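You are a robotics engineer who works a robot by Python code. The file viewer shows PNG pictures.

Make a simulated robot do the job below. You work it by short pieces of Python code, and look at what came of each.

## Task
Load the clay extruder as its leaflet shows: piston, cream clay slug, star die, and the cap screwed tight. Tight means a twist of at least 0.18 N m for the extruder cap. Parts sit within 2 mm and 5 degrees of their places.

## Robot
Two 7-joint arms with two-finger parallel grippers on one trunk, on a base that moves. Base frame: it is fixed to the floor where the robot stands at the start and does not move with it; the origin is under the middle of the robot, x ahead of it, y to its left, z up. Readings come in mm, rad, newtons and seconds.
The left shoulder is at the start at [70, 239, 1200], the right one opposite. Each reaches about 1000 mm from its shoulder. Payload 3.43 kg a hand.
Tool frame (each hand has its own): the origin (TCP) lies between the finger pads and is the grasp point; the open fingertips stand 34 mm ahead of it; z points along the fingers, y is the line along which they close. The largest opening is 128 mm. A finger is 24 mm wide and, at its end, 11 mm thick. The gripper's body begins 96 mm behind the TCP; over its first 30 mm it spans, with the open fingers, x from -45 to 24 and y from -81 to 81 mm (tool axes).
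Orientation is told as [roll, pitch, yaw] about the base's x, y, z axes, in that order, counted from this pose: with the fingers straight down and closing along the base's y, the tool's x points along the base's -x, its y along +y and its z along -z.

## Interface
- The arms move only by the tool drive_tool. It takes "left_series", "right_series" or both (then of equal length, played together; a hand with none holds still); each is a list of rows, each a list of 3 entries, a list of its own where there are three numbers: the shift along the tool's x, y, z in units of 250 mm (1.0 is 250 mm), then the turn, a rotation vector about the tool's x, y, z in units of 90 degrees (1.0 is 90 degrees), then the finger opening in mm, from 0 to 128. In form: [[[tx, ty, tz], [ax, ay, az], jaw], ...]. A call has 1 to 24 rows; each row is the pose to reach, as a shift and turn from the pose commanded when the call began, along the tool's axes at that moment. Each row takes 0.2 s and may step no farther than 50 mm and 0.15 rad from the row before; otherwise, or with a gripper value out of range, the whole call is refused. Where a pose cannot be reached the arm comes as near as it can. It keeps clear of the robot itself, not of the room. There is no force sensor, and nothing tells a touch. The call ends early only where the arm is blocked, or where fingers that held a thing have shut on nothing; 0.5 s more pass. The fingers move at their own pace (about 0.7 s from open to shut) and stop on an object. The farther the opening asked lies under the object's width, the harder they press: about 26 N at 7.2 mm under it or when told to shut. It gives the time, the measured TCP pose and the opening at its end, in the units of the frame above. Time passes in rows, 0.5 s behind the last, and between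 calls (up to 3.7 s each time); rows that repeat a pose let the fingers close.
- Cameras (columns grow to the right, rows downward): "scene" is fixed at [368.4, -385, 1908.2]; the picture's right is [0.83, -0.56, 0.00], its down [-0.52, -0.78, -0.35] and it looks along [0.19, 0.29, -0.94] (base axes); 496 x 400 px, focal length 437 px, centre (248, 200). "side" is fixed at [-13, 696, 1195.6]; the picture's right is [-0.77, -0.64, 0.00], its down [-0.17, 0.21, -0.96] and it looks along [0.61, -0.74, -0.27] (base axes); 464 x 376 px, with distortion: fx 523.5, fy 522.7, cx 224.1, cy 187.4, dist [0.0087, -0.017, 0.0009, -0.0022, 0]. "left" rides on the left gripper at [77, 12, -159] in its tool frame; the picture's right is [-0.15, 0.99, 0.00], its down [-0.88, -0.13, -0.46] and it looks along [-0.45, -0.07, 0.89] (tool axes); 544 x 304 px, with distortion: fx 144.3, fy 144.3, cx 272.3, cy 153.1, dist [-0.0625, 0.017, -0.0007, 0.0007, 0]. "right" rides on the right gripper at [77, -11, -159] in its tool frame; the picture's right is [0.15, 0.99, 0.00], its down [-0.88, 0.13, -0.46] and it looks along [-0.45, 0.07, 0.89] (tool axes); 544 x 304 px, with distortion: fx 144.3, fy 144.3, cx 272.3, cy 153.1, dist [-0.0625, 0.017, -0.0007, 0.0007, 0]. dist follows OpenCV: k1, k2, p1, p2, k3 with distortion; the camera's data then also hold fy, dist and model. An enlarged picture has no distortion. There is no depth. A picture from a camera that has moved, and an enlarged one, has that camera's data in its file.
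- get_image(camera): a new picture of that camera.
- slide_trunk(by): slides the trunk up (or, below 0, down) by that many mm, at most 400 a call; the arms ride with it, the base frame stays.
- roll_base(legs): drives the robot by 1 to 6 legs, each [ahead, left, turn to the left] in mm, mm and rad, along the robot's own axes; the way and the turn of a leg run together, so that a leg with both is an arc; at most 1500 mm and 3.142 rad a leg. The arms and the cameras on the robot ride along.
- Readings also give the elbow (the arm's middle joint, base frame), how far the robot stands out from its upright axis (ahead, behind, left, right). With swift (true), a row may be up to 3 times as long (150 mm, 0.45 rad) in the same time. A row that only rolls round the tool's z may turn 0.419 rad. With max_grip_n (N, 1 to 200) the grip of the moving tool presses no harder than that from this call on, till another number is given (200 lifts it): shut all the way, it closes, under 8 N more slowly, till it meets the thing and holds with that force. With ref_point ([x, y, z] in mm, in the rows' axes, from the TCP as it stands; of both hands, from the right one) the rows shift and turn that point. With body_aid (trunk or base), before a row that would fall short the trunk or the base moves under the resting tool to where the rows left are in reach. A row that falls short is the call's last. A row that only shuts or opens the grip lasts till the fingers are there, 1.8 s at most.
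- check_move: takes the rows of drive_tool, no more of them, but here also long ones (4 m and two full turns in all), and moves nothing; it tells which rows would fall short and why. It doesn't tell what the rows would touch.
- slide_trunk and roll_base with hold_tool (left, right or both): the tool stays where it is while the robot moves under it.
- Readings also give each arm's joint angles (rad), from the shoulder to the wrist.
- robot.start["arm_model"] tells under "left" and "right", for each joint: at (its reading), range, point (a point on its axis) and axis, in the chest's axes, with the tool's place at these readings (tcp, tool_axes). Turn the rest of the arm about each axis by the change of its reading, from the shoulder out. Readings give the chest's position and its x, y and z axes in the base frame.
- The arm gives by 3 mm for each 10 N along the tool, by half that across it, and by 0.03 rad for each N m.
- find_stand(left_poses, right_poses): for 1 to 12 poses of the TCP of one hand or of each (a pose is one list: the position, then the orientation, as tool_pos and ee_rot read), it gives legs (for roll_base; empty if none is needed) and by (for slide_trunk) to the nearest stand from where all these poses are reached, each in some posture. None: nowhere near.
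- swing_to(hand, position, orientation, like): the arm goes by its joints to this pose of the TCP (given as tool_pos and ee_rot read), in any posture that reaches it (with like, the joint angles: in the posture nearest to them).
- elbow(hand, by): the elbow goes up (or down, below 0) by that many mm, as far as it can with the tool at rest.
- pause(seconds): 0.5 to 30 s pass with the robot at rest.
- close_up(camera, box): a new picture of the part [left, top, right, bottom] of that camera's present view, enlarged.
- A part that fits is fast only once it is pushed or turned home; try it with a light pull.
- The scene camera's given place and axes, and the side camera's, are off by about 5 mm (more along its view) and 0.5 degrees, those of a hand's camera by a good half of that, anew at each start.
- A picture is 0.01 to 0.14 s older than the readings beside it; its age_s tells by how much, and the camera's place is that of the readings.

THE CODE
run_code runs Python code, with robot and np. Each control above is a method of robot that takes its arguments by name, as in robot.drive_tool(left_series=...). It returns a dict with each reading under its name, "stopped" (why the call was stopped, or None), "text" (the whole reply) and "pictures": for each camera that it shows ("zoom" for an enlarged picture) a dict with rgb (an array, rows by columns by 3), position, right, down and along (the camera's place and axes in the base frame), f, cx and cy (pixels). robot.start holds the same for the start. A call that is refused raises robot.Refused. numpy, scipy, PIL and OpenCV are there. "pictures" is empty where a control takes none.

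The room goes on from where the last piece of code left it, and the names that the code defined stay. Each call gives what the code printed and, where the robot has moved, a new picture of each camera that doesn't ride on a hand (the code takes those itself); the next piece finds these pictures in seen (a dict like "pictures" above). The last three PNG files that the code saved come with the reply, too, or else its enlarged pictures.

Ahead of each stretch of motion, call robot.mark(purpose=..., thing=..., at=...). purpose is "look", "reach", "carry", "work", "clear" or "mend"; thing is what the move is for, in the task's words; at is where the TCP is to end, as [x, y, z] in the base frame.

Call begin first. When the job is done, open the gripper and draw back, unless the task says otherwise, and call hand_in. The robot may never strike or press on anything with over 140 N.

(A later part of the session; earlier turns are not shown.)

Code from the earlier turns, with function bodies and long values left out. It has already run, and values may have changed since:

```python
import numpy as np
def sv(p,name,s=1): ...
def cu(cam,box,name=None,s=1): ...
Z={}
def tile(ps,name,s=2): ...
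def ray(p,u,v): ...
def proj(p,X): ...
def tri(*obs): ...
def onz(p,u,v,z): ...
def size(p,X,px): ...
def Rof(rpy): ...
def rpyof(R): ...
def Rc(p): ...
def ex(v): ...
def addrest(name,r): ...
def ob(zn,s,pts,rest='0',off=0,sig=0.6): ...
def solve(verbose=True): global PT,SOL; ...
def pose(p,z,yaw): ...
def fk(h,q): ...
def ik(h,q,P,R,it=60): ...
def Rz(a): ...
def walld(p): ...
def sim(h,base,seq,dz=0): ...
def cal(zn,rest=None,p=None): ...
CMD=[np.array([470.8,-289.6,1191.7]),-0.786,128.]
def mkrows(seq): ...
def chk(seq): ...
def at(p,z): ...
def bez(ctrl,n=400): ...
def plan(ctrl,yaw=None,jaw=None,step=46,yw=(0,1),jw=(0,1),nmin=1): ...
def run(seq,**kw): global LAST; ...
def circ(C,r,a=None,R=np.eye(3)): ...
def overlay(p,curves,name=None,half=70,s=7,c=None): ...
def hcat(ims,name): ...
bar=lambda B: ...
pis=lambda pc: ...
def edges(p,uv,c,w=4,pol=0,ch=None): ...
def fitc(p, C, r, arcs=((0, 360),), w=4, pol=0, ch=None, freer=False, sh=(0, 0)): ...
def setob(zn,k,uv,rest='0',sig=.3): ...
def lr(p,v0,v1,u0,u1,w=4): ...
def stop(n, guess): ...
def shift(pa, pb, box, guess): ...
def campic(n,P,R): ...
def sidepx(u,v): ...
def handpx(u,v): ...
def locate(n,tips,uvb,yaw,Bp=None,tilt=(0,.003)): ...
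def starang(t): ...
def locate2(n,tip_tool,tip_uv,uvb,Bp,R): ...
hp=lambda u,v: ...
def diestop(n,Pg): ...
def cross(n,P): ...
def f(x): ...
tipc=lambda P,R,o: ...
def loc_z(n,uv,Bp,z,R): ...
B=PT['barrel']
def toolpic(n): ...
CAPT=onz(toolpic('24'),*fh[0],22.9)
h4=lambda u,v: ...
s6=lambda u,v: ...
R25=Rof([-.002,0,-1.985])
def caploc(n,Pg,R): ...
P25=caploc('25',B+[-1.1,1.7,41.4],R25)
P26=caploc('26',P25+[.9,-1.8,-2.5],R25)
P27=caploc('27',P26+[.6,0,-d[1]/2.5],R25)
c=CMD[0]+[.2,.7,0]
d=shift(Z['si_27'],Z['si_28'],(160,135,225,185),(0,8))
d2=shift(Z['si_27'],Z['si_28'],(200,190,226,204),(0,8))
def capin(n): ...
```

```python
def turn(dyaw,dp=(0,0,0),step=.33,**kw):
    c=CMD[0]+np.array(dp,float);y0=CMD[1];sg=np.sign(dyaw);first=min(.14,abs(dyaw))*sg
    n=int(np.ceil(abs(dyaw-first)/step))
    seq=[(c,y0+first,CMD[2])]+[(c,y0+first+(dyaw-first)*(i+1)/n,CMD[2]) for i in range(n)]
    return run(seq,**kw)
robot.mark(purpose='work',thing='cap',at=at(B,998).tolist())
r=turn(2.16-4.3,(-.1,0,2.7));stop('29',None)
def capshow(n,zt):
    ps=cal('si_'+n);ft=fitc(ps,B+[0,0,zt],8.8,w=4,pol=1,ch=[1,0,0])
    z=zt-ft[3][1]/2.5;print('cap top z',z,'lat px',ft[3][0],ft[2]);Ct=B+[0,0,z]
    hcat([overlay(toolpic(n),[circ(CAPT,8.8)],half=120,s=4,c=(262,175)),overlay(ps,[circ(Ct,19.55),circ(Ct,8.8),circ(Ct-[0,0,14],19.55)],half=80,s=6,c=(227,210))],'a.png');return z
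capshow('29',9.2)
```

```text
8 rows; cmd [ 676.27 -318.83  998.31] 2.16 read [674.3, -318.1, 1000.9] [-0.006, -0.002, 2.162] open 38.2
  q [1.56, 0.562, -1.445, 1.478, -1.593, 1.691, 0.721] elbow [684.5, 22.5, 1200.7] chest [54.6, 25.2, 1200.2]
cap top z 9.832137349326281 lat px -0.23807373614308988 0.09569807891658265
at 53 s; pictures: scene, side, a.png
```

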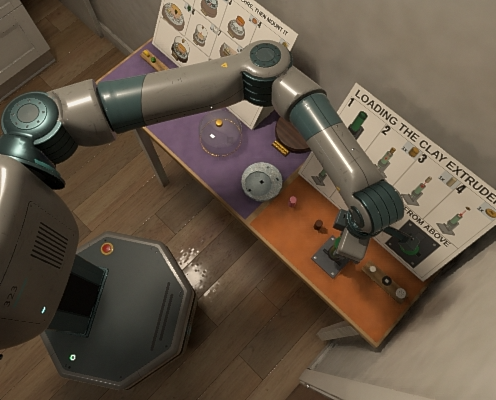

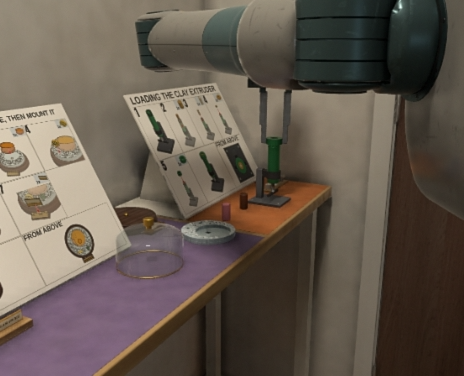

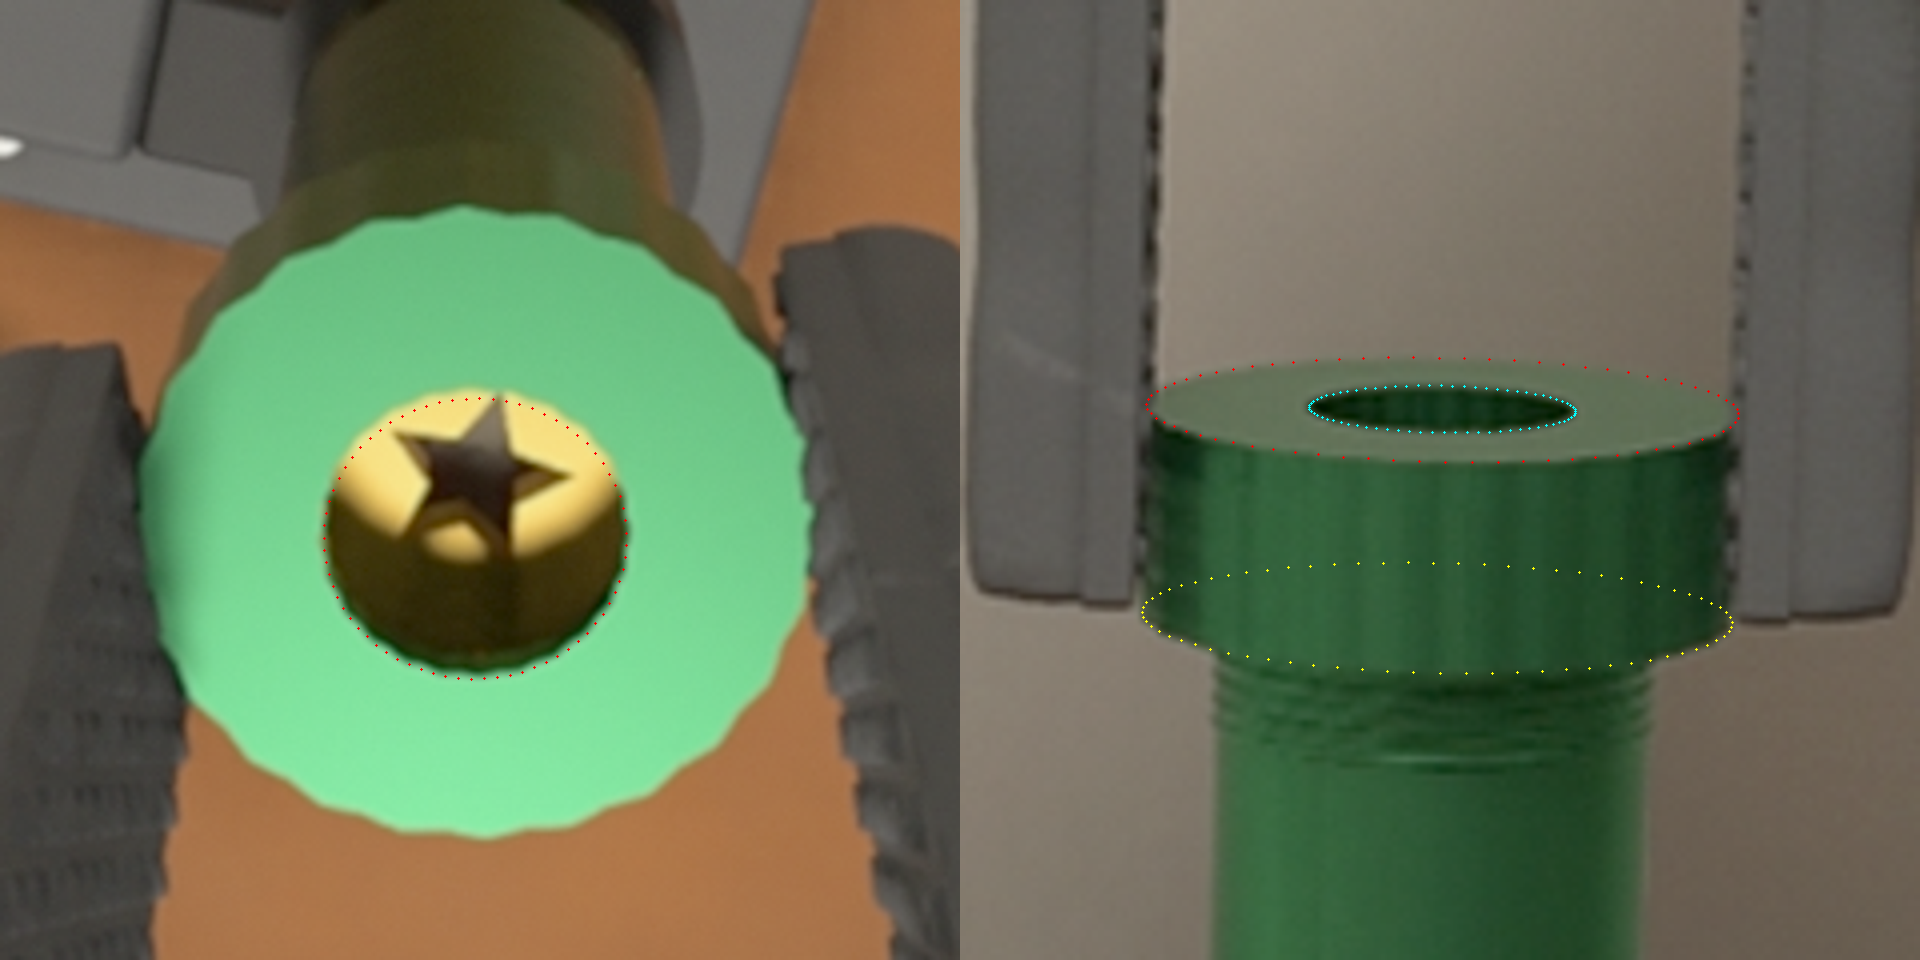

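```python
def capang(n,rr=(19.0,20.2)):
    # phase of the 24 knurls in the tool frame (degrees, mod 15) and the cap's centre
    p=toolpic(n);fh=fitc(p,np.array([.5,0,22.9]),19.5,((20,160),(200,340)),w=4,pol=-1,ch=[-1,1,0],freer=True);c=onz(p,*fh[0],22.9)
    a=np.radians(np.r_[np.arange(-60,60,.5),np.arange(120,240,.5)]);uv=proj(p,circ(c,fh[1],a));n_=uv-fh[0];n_/=np.linalg.norm(n_,axis=1)[:,None]
    e=edges(p,uv,n_,2.5,-1,[-1,1,0]);d=((e[:,:2]-uv)*n_).sum(1);d-=d.mean();z=(d*np.exp(24j*a)).mean()
    return round(np.degrees(np.angle(z))/24,2),round(abs(z),2),c[:2],round(fh[1],2)
r=turn(-3.14,(0,0,-.7));stop('30',None)
capshow('30',9.83-(1000.9-r['left_tool_pos'][2]))
for n in('26','28','29','30'): print(n,capang(n))
```

```text
11 rows; cmd [ 676.27 -318.83  997.61] -0.98 read [676.1, -318.0, 1001.3] [-0.002, -0.001, -0.975] open 37.9
  q [1.566, 0.565, -1.461, 1.478, -1.587, 1.674, -2.417] elbow [681.5, 22.3, 1205.8] chest [55.6, 24.7, 1201.8]
cap top z 9.092436718115724 lat px -0.3811208505937579 0.09392767787011033
26 (np.float64(-7.3), np.float64(0.36), array([ 0.32, -0.1 ]), np.float64(19.45))
28 (np.float64(6.59), np.float64(0.35), array([ 0.73, -0.06]), np.float64(19.46))
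29 (np.float64(6.41), np.float64(0.36), array([ 0.62, -0.05]), np.float64(19.57))
30 (np.float64(6.03), np.float64(0.37), array([ 0.52, -0.06]), np.float64(19.5))
at 56 s; pictures: scene, side, a.png
```

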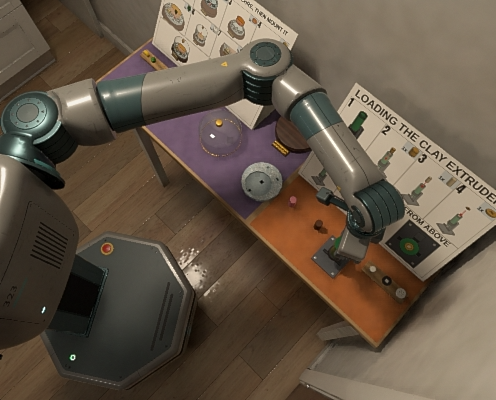

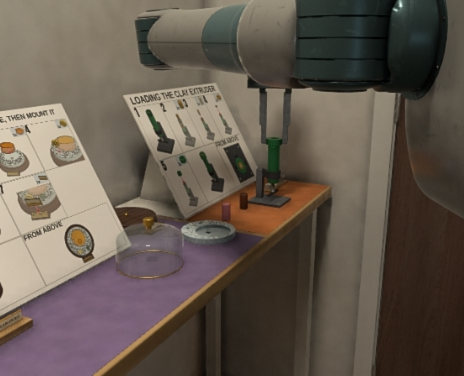

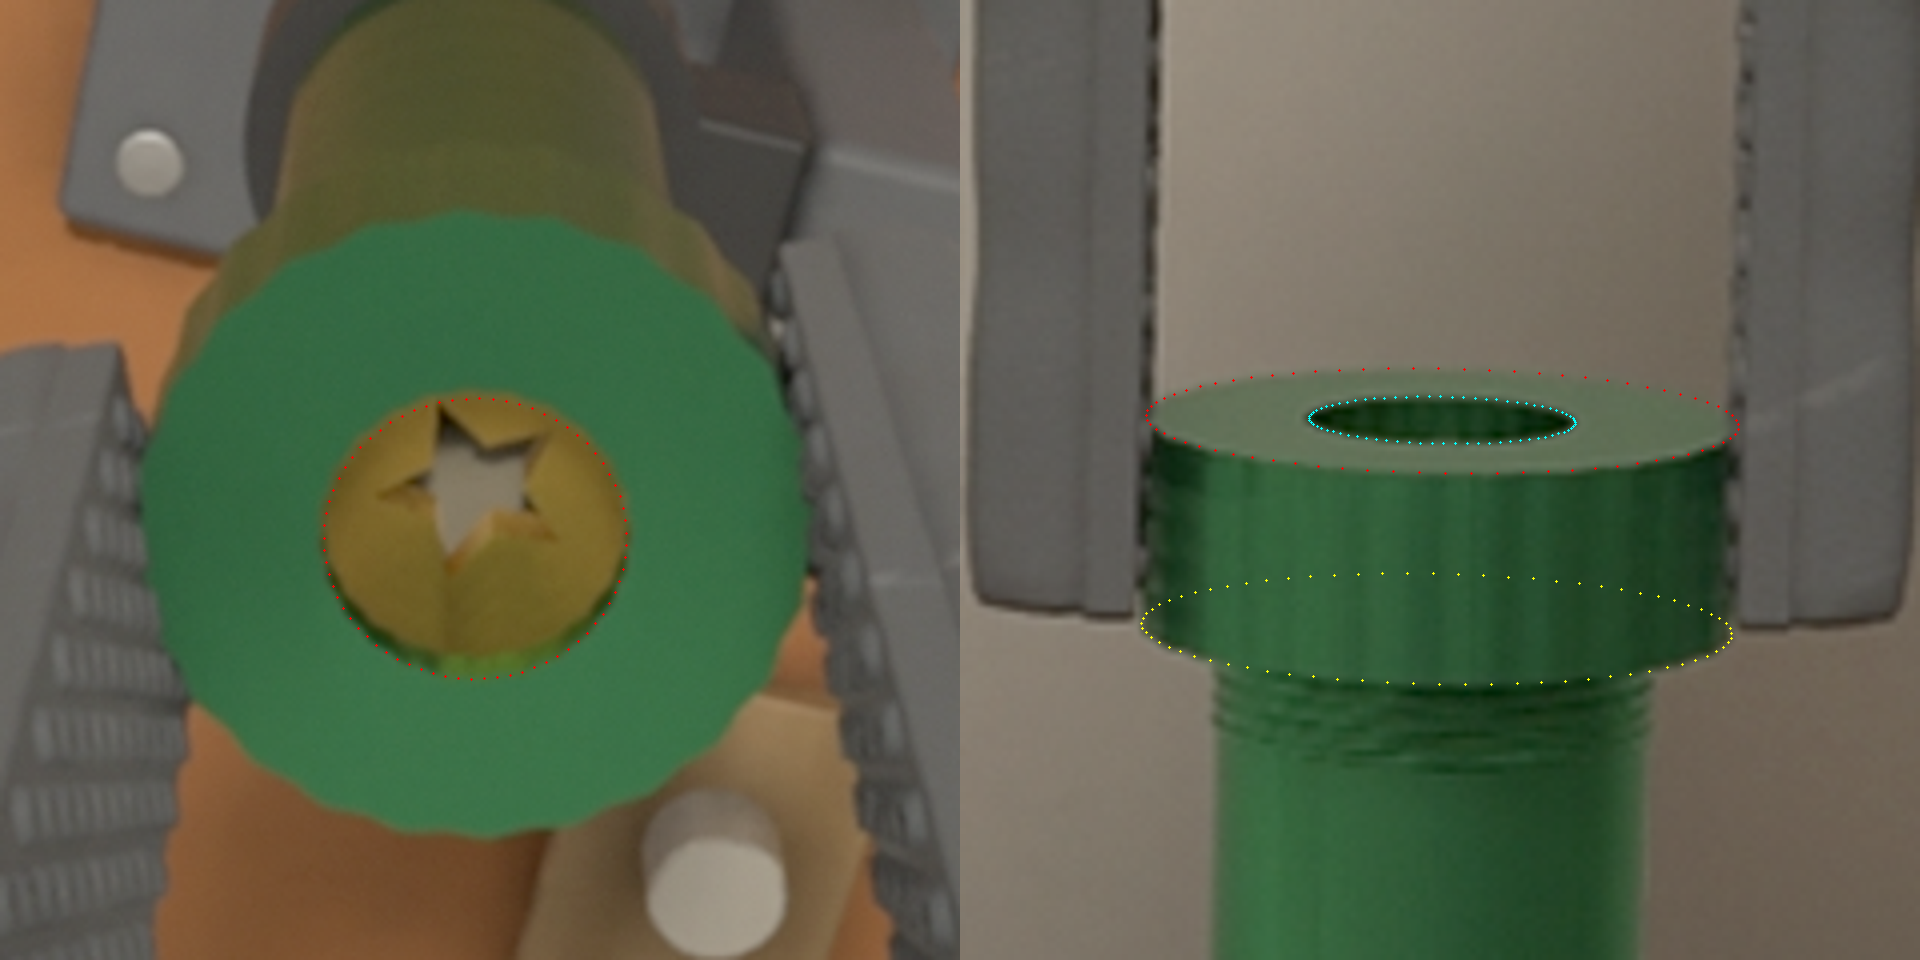

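```python
def rolls(c,y0,y1,j,step=.412):
    n=int(np.ceil(abs(y1-y0)/step));return [(c,y0+(y1-y0)*(i+1)/n,j) for i in range(n)]
def rewind(y1=4.3):
    c=CMD[0].copy()
    return run([(c,CMD[1],50)]+rolls(c,CMD[1],y1,50)+[(c,y1,0)])
c=CMD[0].copy()
print(chk([(c,-1.45,0),(c,-1.45,50)]+rolls(c,-1.45,4.3,50)))
robot.mark(purpose='work',thing='cap',at=at(B,998).tolist())
r=turn(-.47,(-.6,.1,0))
try:
    r=rewind()
except robot.Refused as e:
    print('refused',e)
stop('31',None);capshow('31',9.0);print(capang('31'))
```

```text
every row is in reach
2 rows; cmd [ 675.67 -318.73  997.61] -1.45 read [675.9, -318.1, 1001.2] [-0.002, -0.001, -1.444] open 37.9
  q [1.564, 0.565, -1.459, 1.478, -1.587, 1.674, -2.885] elbow [683.5, 21.9, 1200.6] chest [55.6, 24.7, 1201.8]
16 rows; cmd [ 675.67 -318.73  997.61] 4.3 read [676.0, -318.3, 998.7] [-0.002, 0.002, -1.981] open 37.9
  q [1.555, 0.562, -1.44, 1.478, -1.597, 1.691, 2.861] elbow [681.5, 22.6, 1196.7] chest [56.2, 24.4, 1199.1]
cap top z 8.994017623329334 lat px -0.2582387435708924 0.47414124304173766
(np.float64(5.2), np.float64(0.38), array([-0.52, -0.15]), np.float64(19.59))
at 62 s; pictures: scene, side, a.png
```

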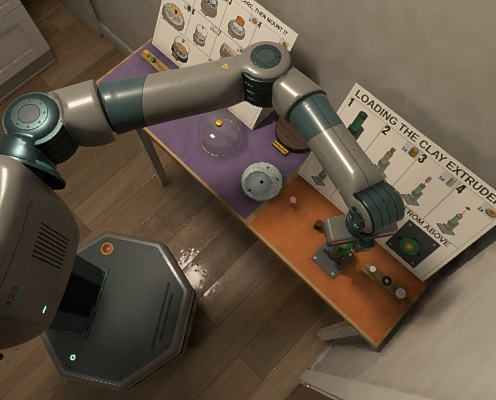

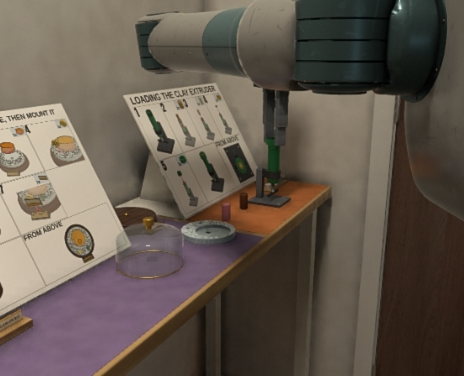

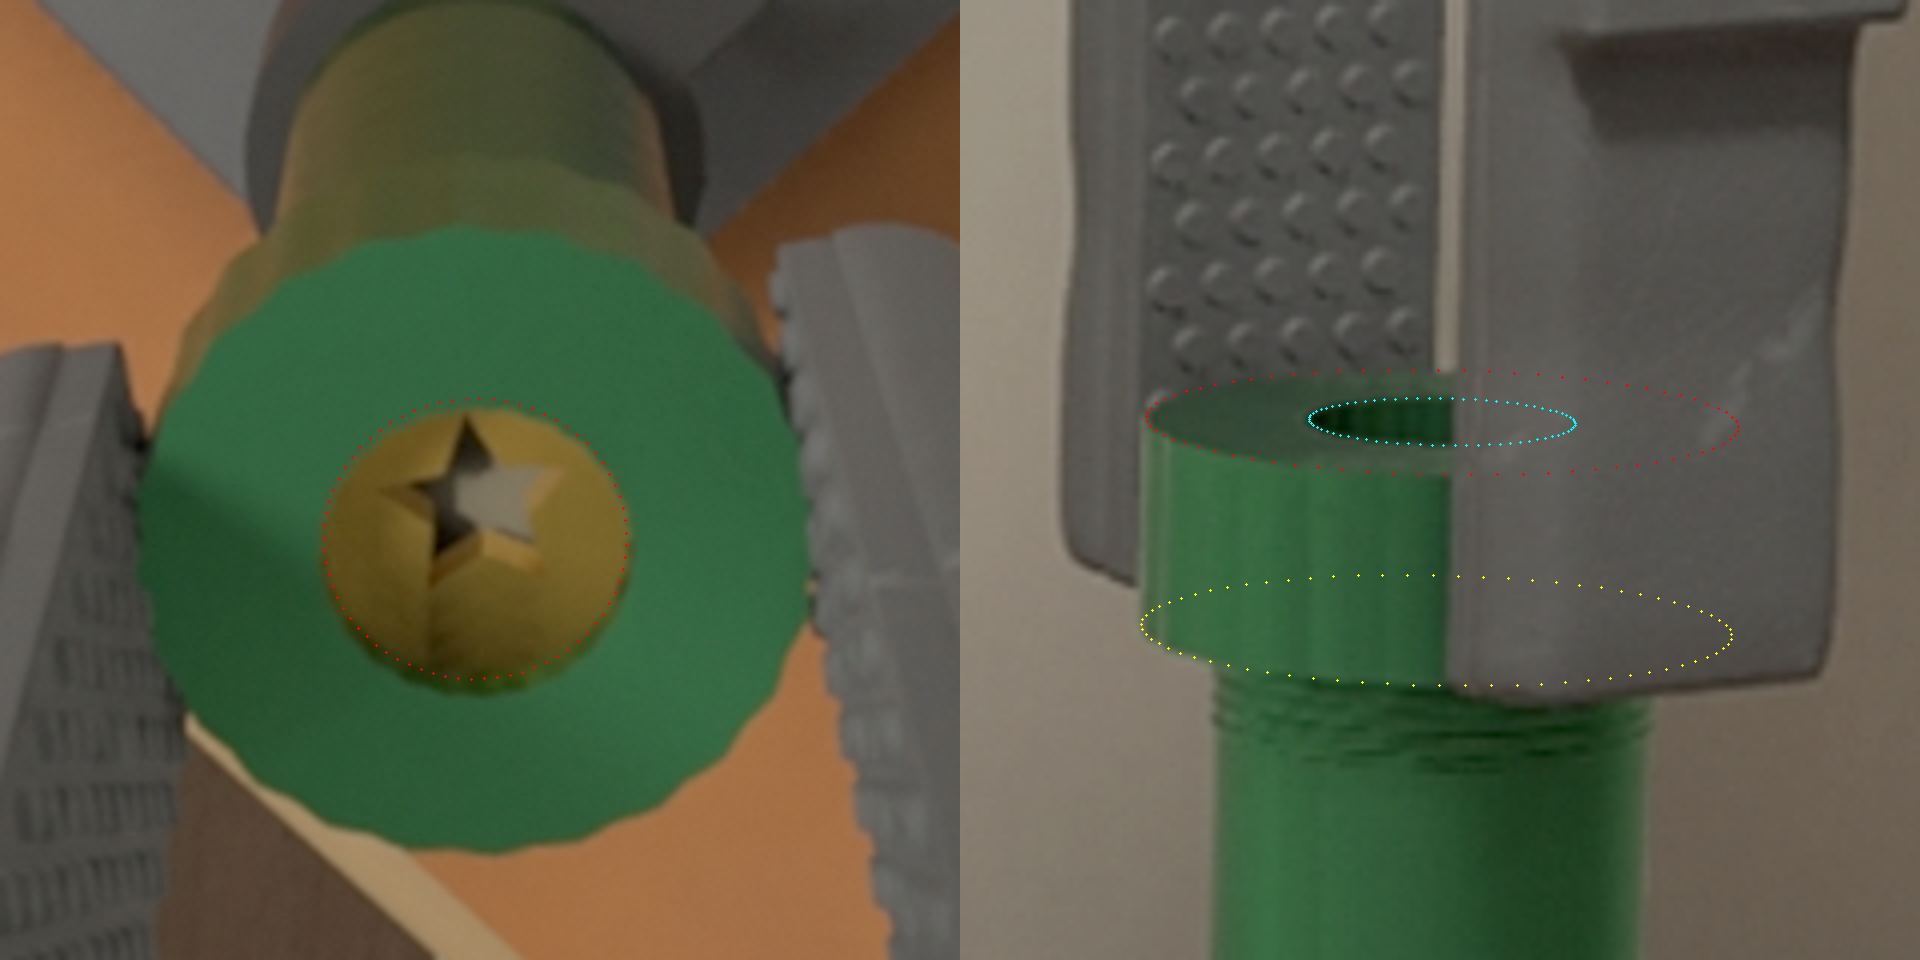

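```python
r=turn(2.16-4.3,(0,0,-.6),step=.41);stop('32',None)
z=capshow('32',8.6);print(capang('32'))
if z<8.55 and not r['stopped']:
    r=turn(-1.45-2.16,(0,0,-.6),step=.41);stop('33',None)
    z=capshow('33',7.9);print(capang('33'))
```

```text
6 rows; cmd [ 675.67 -318.73  997.01] 2.16 read [675.0, -316.6, 998.2] [0.0, 0.003, 2.165] open 37.9
  q [1.555, 0.567, -1.442, 1.485, -1.599, 1.684, 0.724] elbow [684.2, 23.4, 1198.0] chest [56.1, 24.5, 1199.1]
cap top z 8.470438501936517 lat px -0.2938357999481405 0.1050128005210712
(np.float64(5.22), np.float64(0.36), array([-0.58, -0.16]), np.float64(19.73))
10 rows; cmd [ 675.67 -318.73  996.41] -1.45 read [674.8, -318.6, 997.4] [0.002, 0.002, -1.45] open 37.9
  q [1.562, 0.564, -1.457, 1.48, -1.592, 1.679, -2.889] elbow [682.6, 21.3, 1199.9] chest [56.8, 24.9, 1199.1]
cap top z 7.611323393395588 lat px -0.26775763672011293 0.08964561601253682
(np.float64(4.78), np.float64(0.38), array([-0.53, -0.15]), np.float64(19.64))
at 66 s; pictures: scene, side, a.png
```

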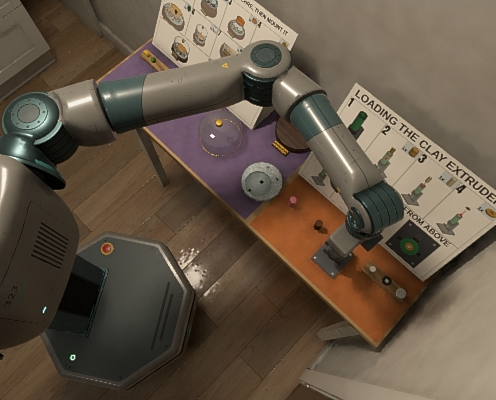

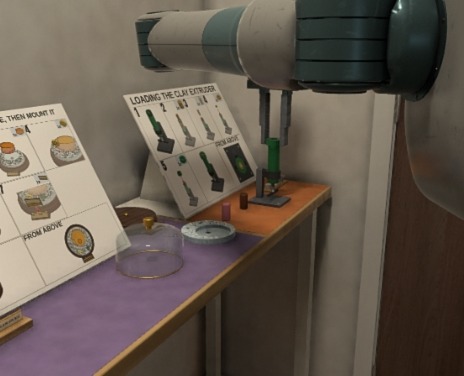

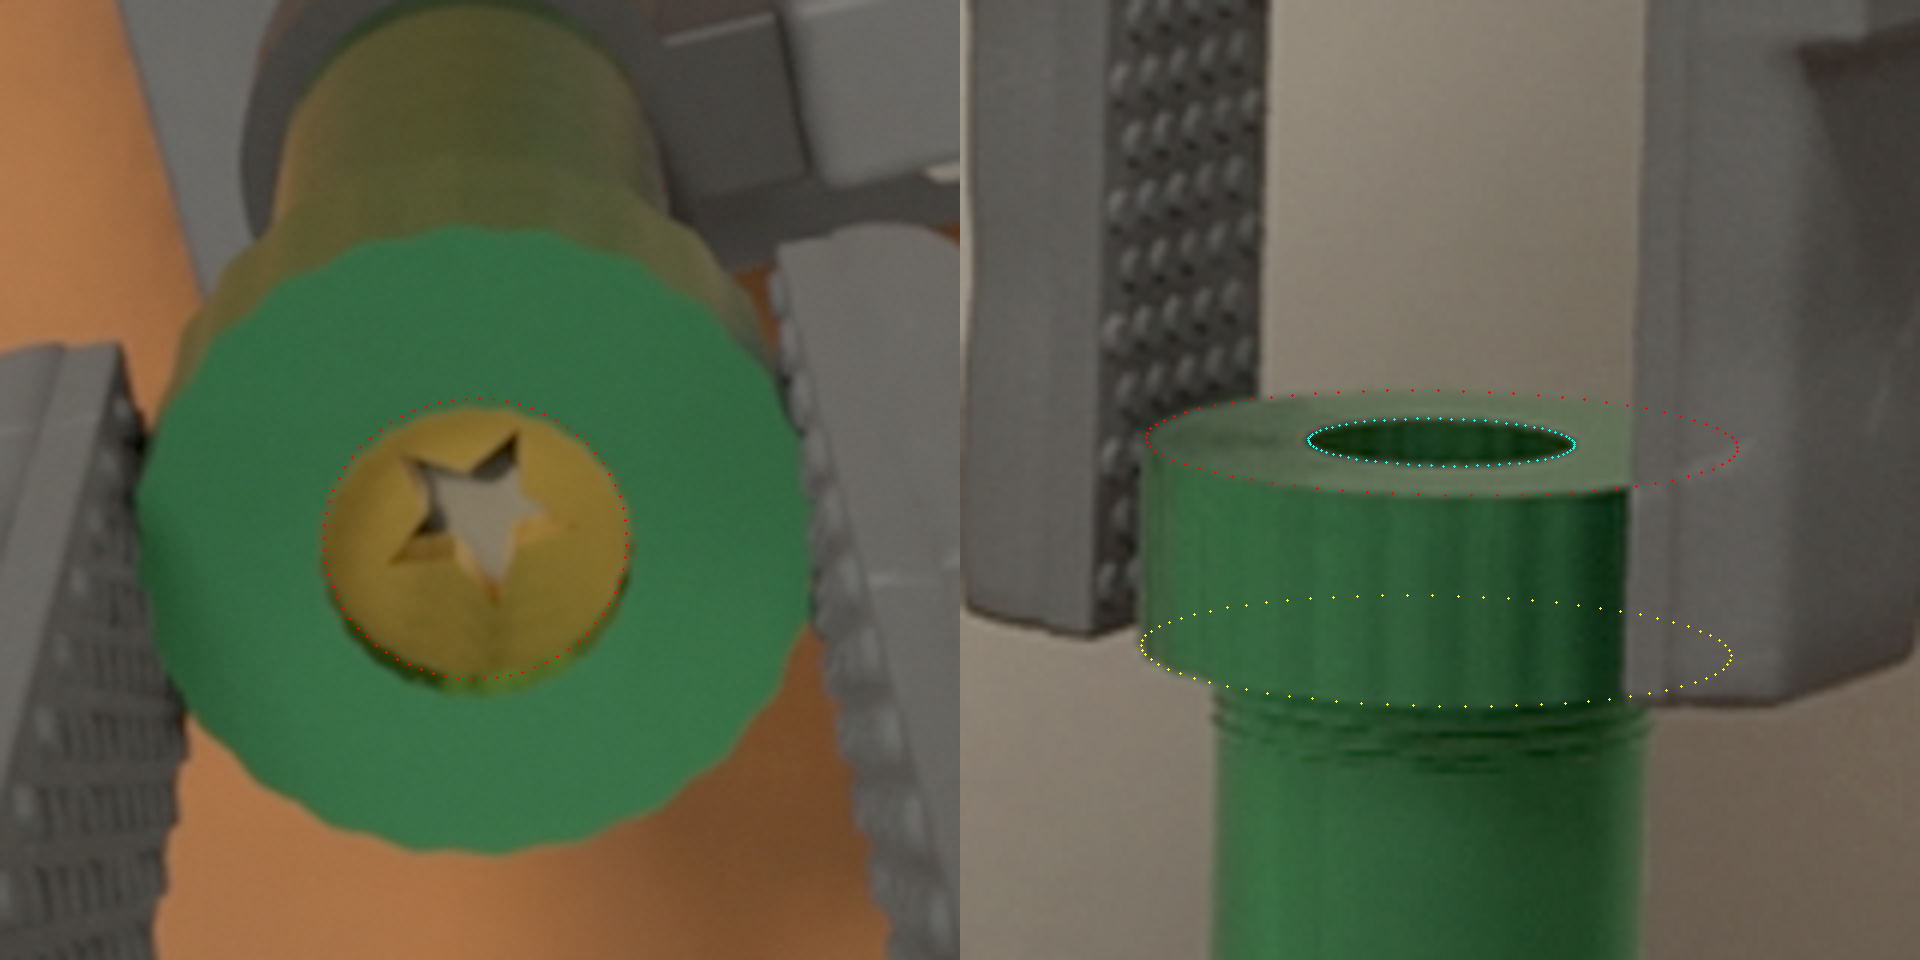

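```python
robot.mark(purpose='work',thing='cap',at=at(B,996).tolist())
r=rewind();stop('34',None);print(capang('34'))
r=turn(2.16-4.3,(0,0,-.6),step=.41);stop('35',None)
z=capshow('35',7.2);print(capang('35'))
if z<7.17 and not r['stopped']:
    r=turn(-1.45-2.16,(0,0,-.7),step=.41);stop('36',None)
    z=capshow('36',6.5);print(capang('36'))
```

```text
16 rows; cmd [ 675.67 -318.73  996.41] 4.3 read [675.1, -316.8, 998.8] [-0.004, 0.004, -1.98] open 37.9
  q [1.557, 0.564, -1.447, 1.478, -1.595, 1.688, 2.861] elbow [681.5, 21.0, 1199.6] chest [56.9, 24.9, 1199.0]
(np.float64(4.42), np.float64(0.42), array([-0.87, -0.25]), np.float64(19.58))
6 rows; cmd [ 675.67 -318.73  995.81] 2.16 read [673.6, -319.2, 997.2] [0.0, -0.001, 2.163] open 37.9
  q [1.555, 0.564, -1.445, 1.48, -1.597, 1.684, 0.723] elbow [682.2, 22.8, 1198.8] chest [56.8, 24.8, 1199.0]
cap top z 7.09670680087966 lat px -0.2912741304313399 0.08378964701086913
(np.float64(4.05), np.float64(0.35), array([-1.23, -0.15]), np.float64(19.61))
10 rows; cmd [ 675.67 -318.73  995.11] -1.45 read [675.5, -316.5, 996.7] [0.0, 0.002, -1.448] open 37.8
  q [1.56, 0.565, -1.457, 1.48, -1.59, 1.676, -2.89] elbow [683.5, 23.6, 1198.9] chest [56.3, 25.3, 1198.9]
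cap top z 6.234978271295522 lat px -0.2570740552021327 0.08728665125754236
(np.float64(3.76), np.float64(0.38), array([-1.03, -0.19]), np.float64(19.59))
at 76 s; pictures: scene, side, a.png
```

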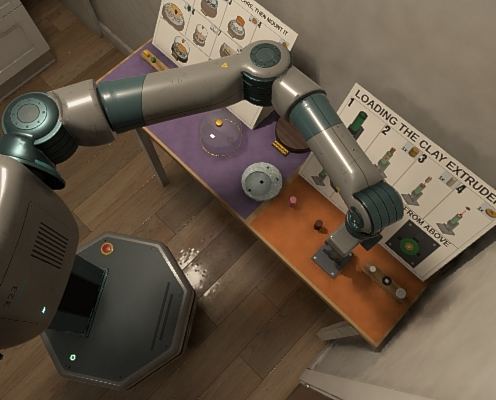

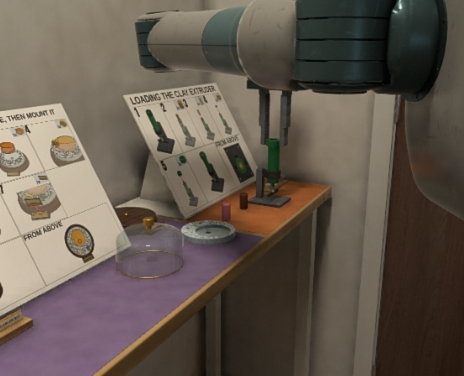

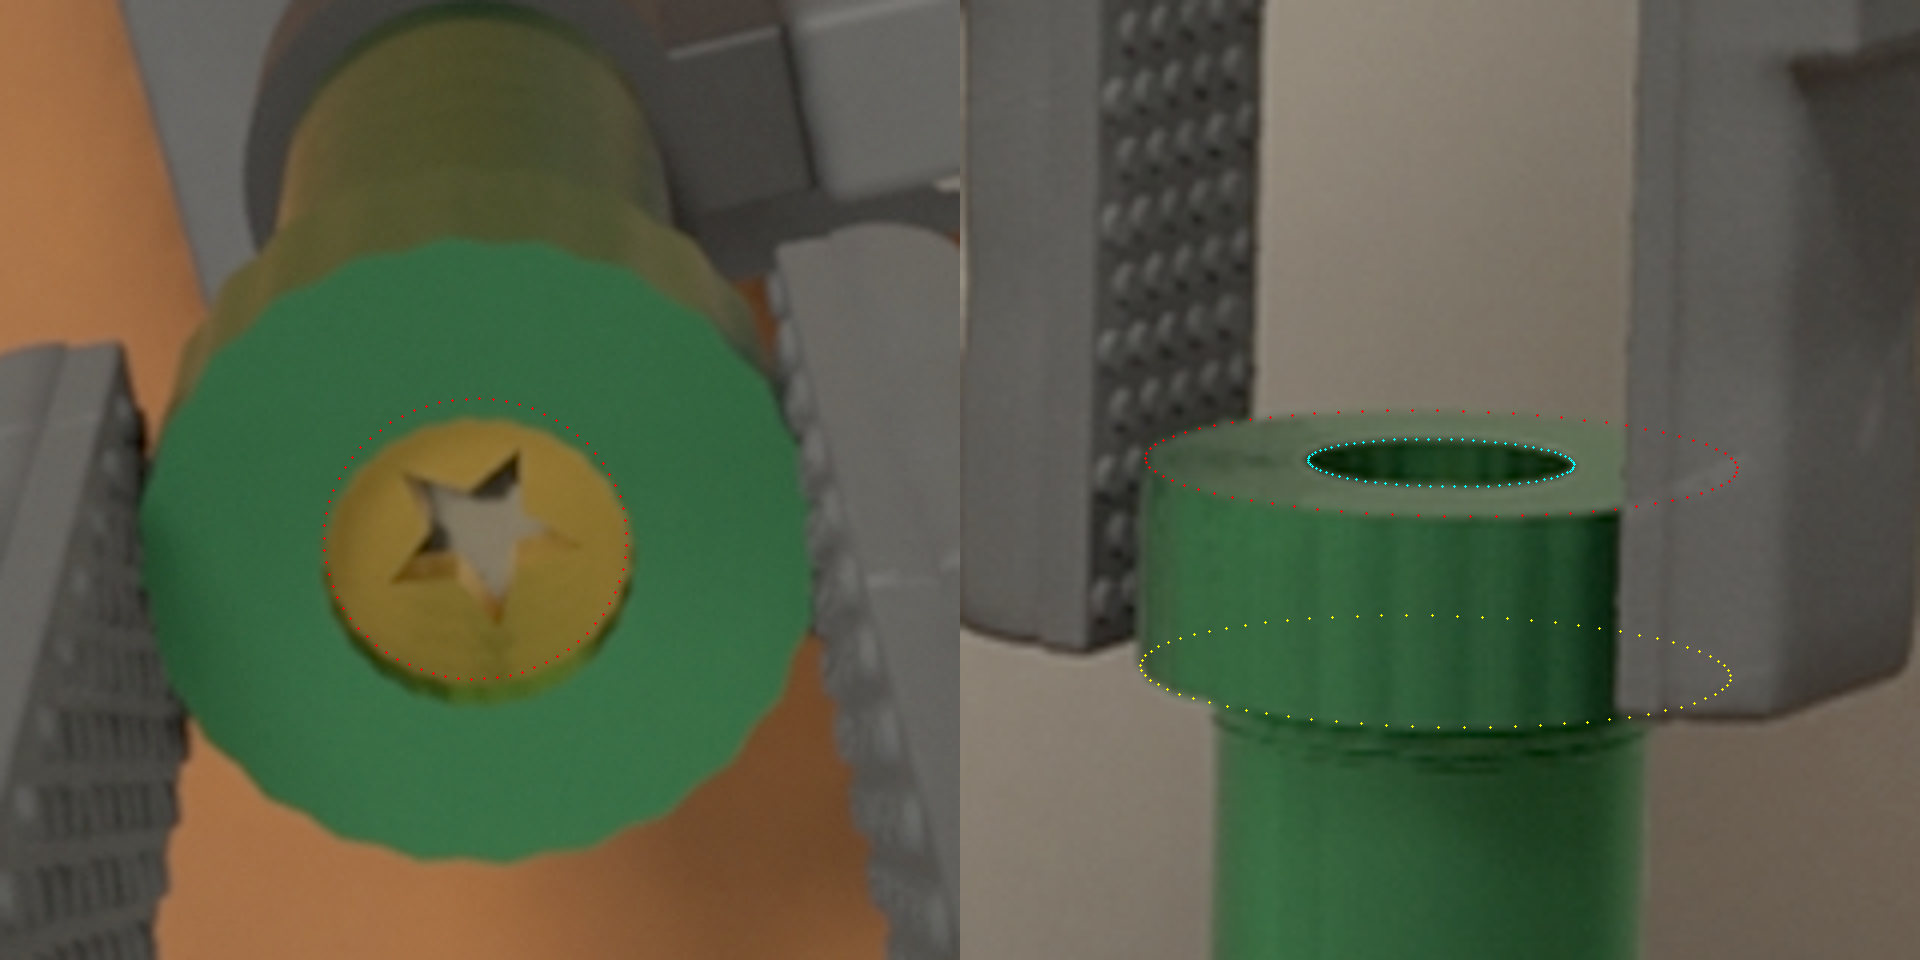

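```python
robot.mark(purpose='work',thing='cap',at=at(B,994.5).tolist())
r=rewind();stop('37',None);print(capang('37'))
z=6.235;k=38
for dy in(-2.14,-2.3,-1.31):
    ze=z+dy*1.5/6.283
    r=turn(dy,(0,0,dy*.26),step=.41);stop(str(k),None)
    z=capshow(str(k),ze+.1);print(k,'expected',ze,capang(str(k)));k+=1
    lag=(r['left_ee_rot'][2]-CMD[1]+np.pi)%(2*np.pi)-np.pi
    if z>ze+.07 or r['stopped'] or lag>.012: break
```

```text
16 rows; cmd [ 675.67 -318.73  995.11] 4.3 read [676.0, -316.9, 995.7] [-0.002, 0.005, -1.979] open 37.8
  q [1.56, 0.564, -1.454, 1.48, -1.592, 1.682, 2.862] elbow [684.0, 19.8, 1198.1] chest [55.6, 24.8, 1198.7]
(np.float64(3.12), np.float64(0.37), array([-1.01, -0.19]), np.float64(19.6))
6 rows; cmd [ 675.67 -318.73  994.56] 2.16 read [676.0, -317.1, 995.3] [-0.002, -0.004, 2.16] open 37.4
  q [1.557, 0.564, -1.45, 1.48, -1.595, 1.681, 0.719] elbow [681.7, 19.6, 1200.0] chest [55.8, 24.7, 1198.7]
cap top z 5.708739239177811 lat px -0.15084920148682063 0.10326021206498345
38 expected 5.724097564857552 (np.float64(2.61), np.float64(0.36), array([-1.11, -0.18]), np.float64(19.66))
7 rows; cmd [ 675.67 -318.73  993.96] -0.14 read [674.7, -317.6, 994.1] [-0.001, -0.001, -0.14] open 37.4
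  q [1.56, 0.567, -1.463, 1.487, -1.593, 1.669, -1.578] elbow [684.6, 25.3, 1200.3] chest [56.1, 23.0, 1200.5]
cap top z 5.172863399291158 lat px -0.3428642837851934 0.47930316653569055
39 expected 5.159638491127517 (np.float64(2.54), np.float64(0.37), array([-1.03, -0.19]), np.float64(19.58))
4 rows; cmd [ 675.67 -318.73  993.62] -1.45 read [675.0, -317.7, 993.8] [-0.004, 0.004, -1.45] open 37.5
  q [1.559, 0.564, -1.461, 1.477, -1.59, 1.674, -2.894] elbow [683.3, 21.1, 1199.7] chest [55.9, 23.2, 1200.5]
cap top z 4.86300425270586 lat px -0.2674580317118999 0.1985510178637366
40 expected 4.860114712358164 (np.float64(2.42), np.float64(0.37), array([-1.  , -0.17]), np.float64(19.61))
at 86 s; pictures: scene, side, a.png
```

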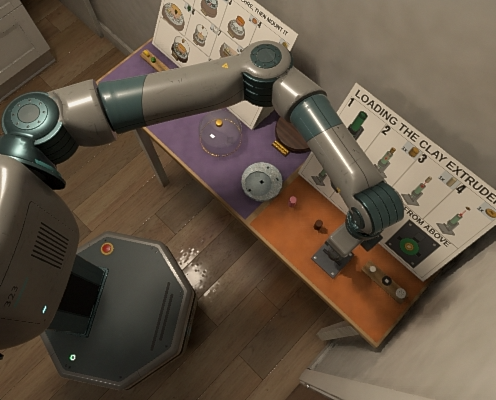

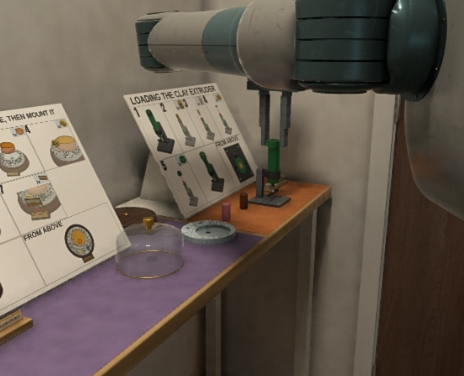

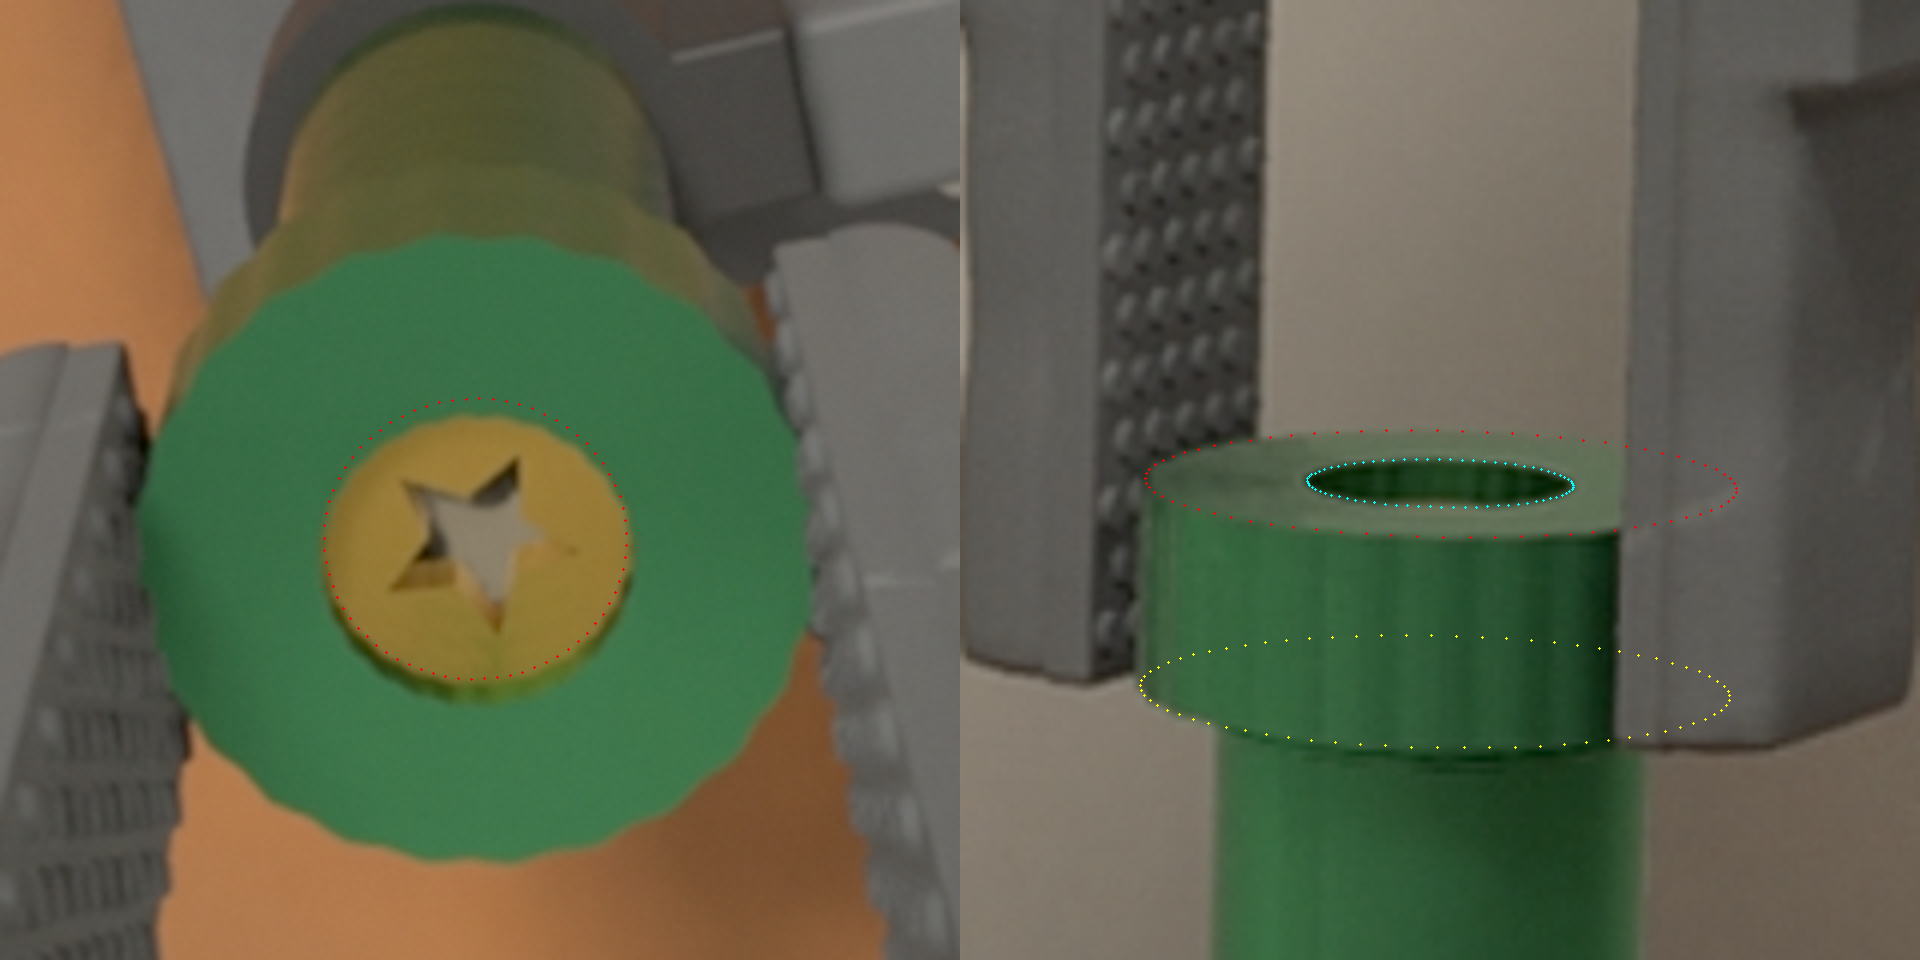

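```python
robot.mark(purpose='work',thing='cap',at=at(B,994).tolist())
r=rewind(3.52);stop('41',None);a0=capang('41');print(a0)
z=4.863;k=42
for dy in(-1.8,-.8,-.8):
    ze=z+dy*1.5/6.283
    r=turn(dy,(0,0,dy*.24),step=.28);stop(str(k),None)
    z=capshow(str(k),ze+.05);a1=capang(str(k));print(k,'expected',ze,a1);k+=1
    lag=(r['left_ee_rot'][2]-CMD[1]+np.pi)%(2*np.pi)-np.pi;print('lag',lag)
    if z>ze+.07 or r['stopped'] or lag>.010 or abs((a1[0]-a0[0]+7.5)%15-7.5)>1.2: break
    a0=a1
```

```text
15 rows; cmd [ 675.67 -318.73  993.62] 3.52 read [673.8, -317.9, 996.7] [-0.004, 0.003, -2.759] open 38.6
  q [1.548, 0.564, -1.44, 1.48, -1.604, 1.689, 2.084] elbow [684.1, 19.1, 1195.3] chest [55.9, 23.2, 1200.5]
(np.float64(2.41), np.float64(0.36), array([-0.68, -0.15]), np.float64(19.57))
7 rows; cmd [ 675.67 -318.73  993.19] 1.72 read [673.7, -318.0, 996.2] [-0.003, -0.001, 1.715] open 38.6
  q [1.566, 0.565, -1.468, 1.482, -1.588, 1.669, 0.276] elbow [683.8, 22.5, 1199.6] chest [56.3, 23.9, 1199.6]
cap top z 4.430630440867388 lat px -0.2760868642784122 0.2036629755123008
42 expected 4.433268979786726 (np.float64(2.33), np.float64(0.36), array([-0.72, -0.17]), np.float64(19.63))
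lag -0.004999999999999893
4 rows; cmd [ 675.67 -318.73  993.  ] 0.92 read [675.1, -317.3, 994.4] [0.0, -0.005, 0.924] open 37.8
  q [1.564, 0.565, -1.466, 1.484, -1.59, 1.67, -0.515] elbow [684.0, 21.9, 1198.5] chest [56.5, 23.7, 1199.5]
cap top z 4.27854352351065 lat px -0.08493284660443606 0.5971811866556057
43 expected 4.239638876328155 (np.float64(4.63), np.float64(0.37), array([-0.67, -0.16]), np.float64(19.59))
lag 0.004000000000000448
at 95 s; pictures: scene, side, a.png
```

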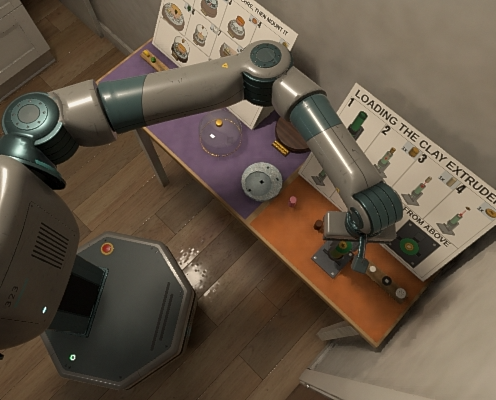

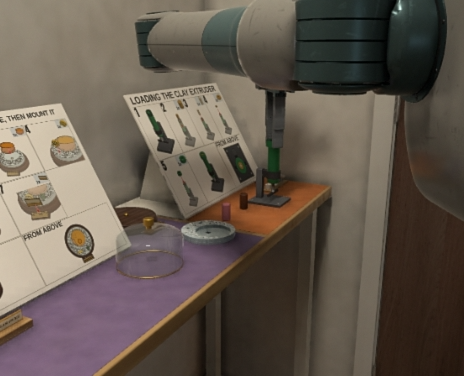

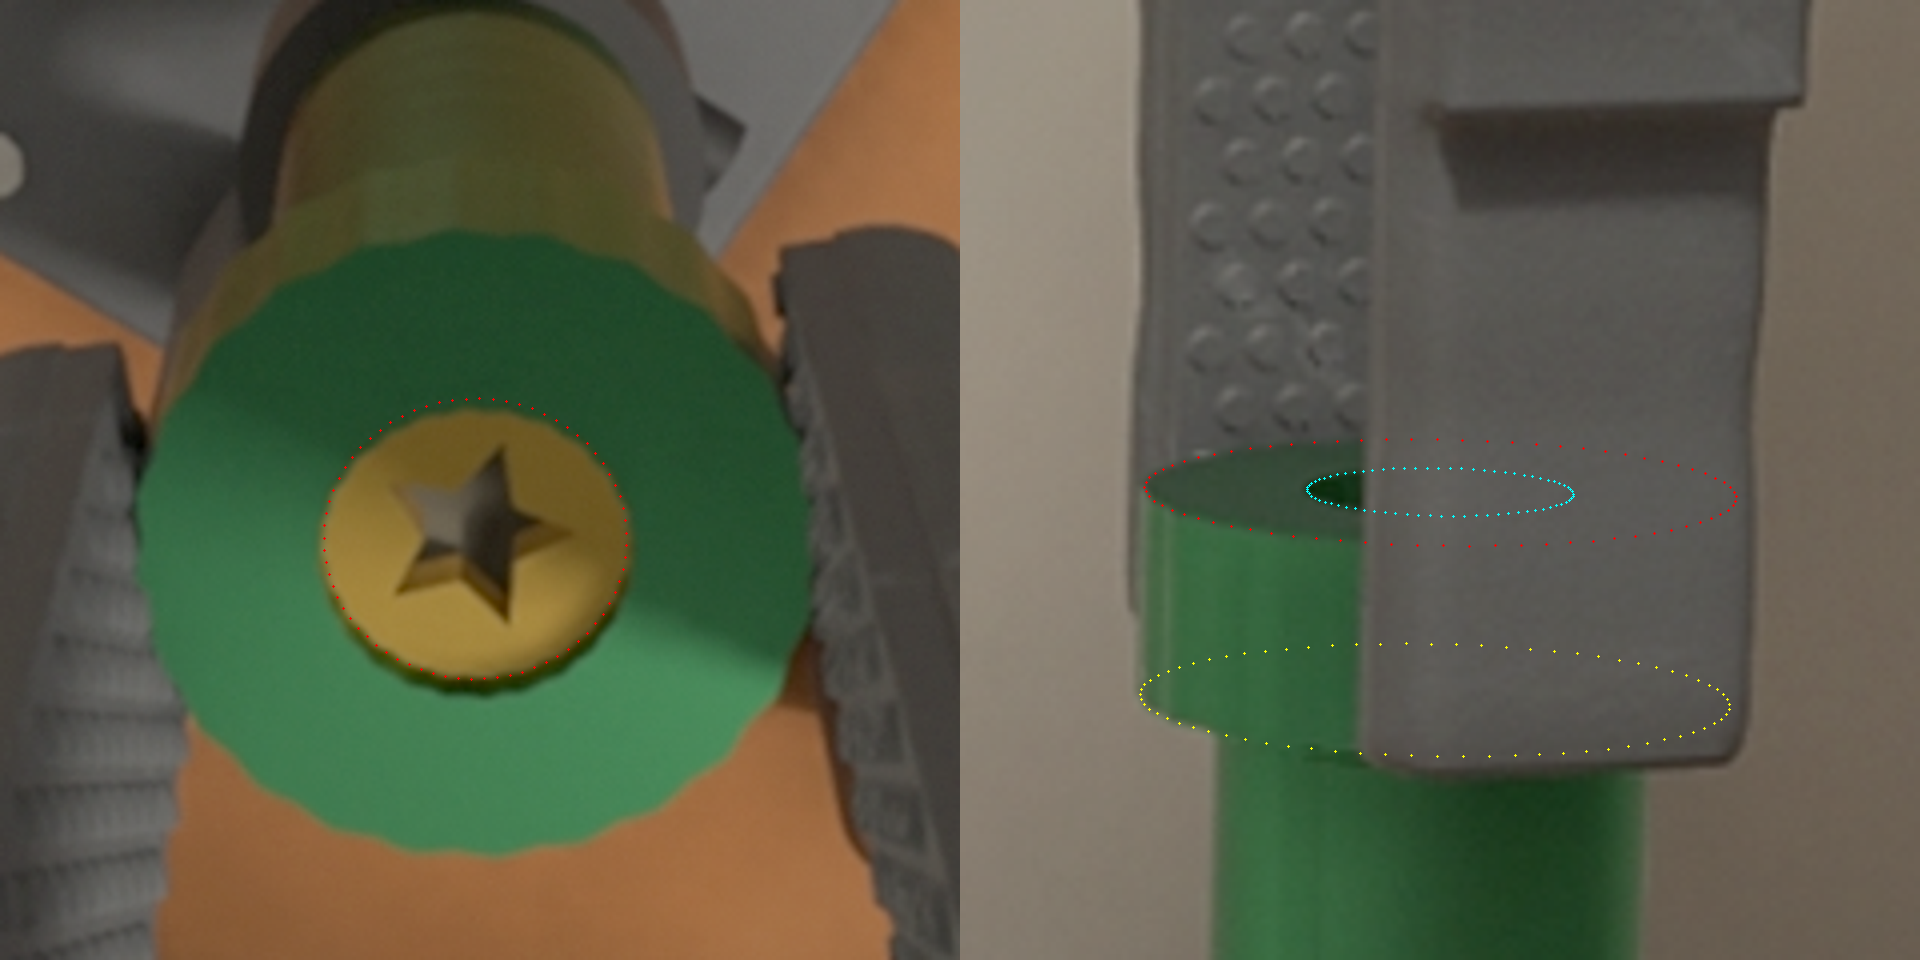

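```python
c=CMD[0].copy();y0=CMD[1]
r=run([(c,y0,0)]+[(c,y0-.11*(i+1),0) for i in range(4)],max_grip_n=26);stop('44',None)
z=capshow('44',4.25);a2=capang('44');print(a2,'lag',r['left_ee_rot'][2]-CMD[1],'J7-cmd',r['left_joint angles'][6]-CMD[1])
print('cap turned (mod 15 deg)',(a2[0]-a1[0]+np.degrees(.44))%15)
```

```text
5 rows; cmd [ 675.67 -318.73  993.  ] 0.48 read [674.9, -317.5, 994.4] [0.001, -0.007, 0.499] open 37.9
  q [1.564, 0.564, -1.466, 1.482, -1.592, 1.672, -0.941] elbow [682.1, 20.3, 1199.6] chest [56.5, 23.9, 1199.6]
cap top z 4.599425130001457 lat px -1.821744500622742 0.8073845060529738
(np.float64(6.71), np.float64(0.35), array([-0.92, -0.14]), np.float64(19.58)) lag 0.019000000000000405 J7-cmd -1.4209999999999996
cap turned (mod 15 deg) 12.29014298575622
at 96 s; pictures: scene, side, a.png
```

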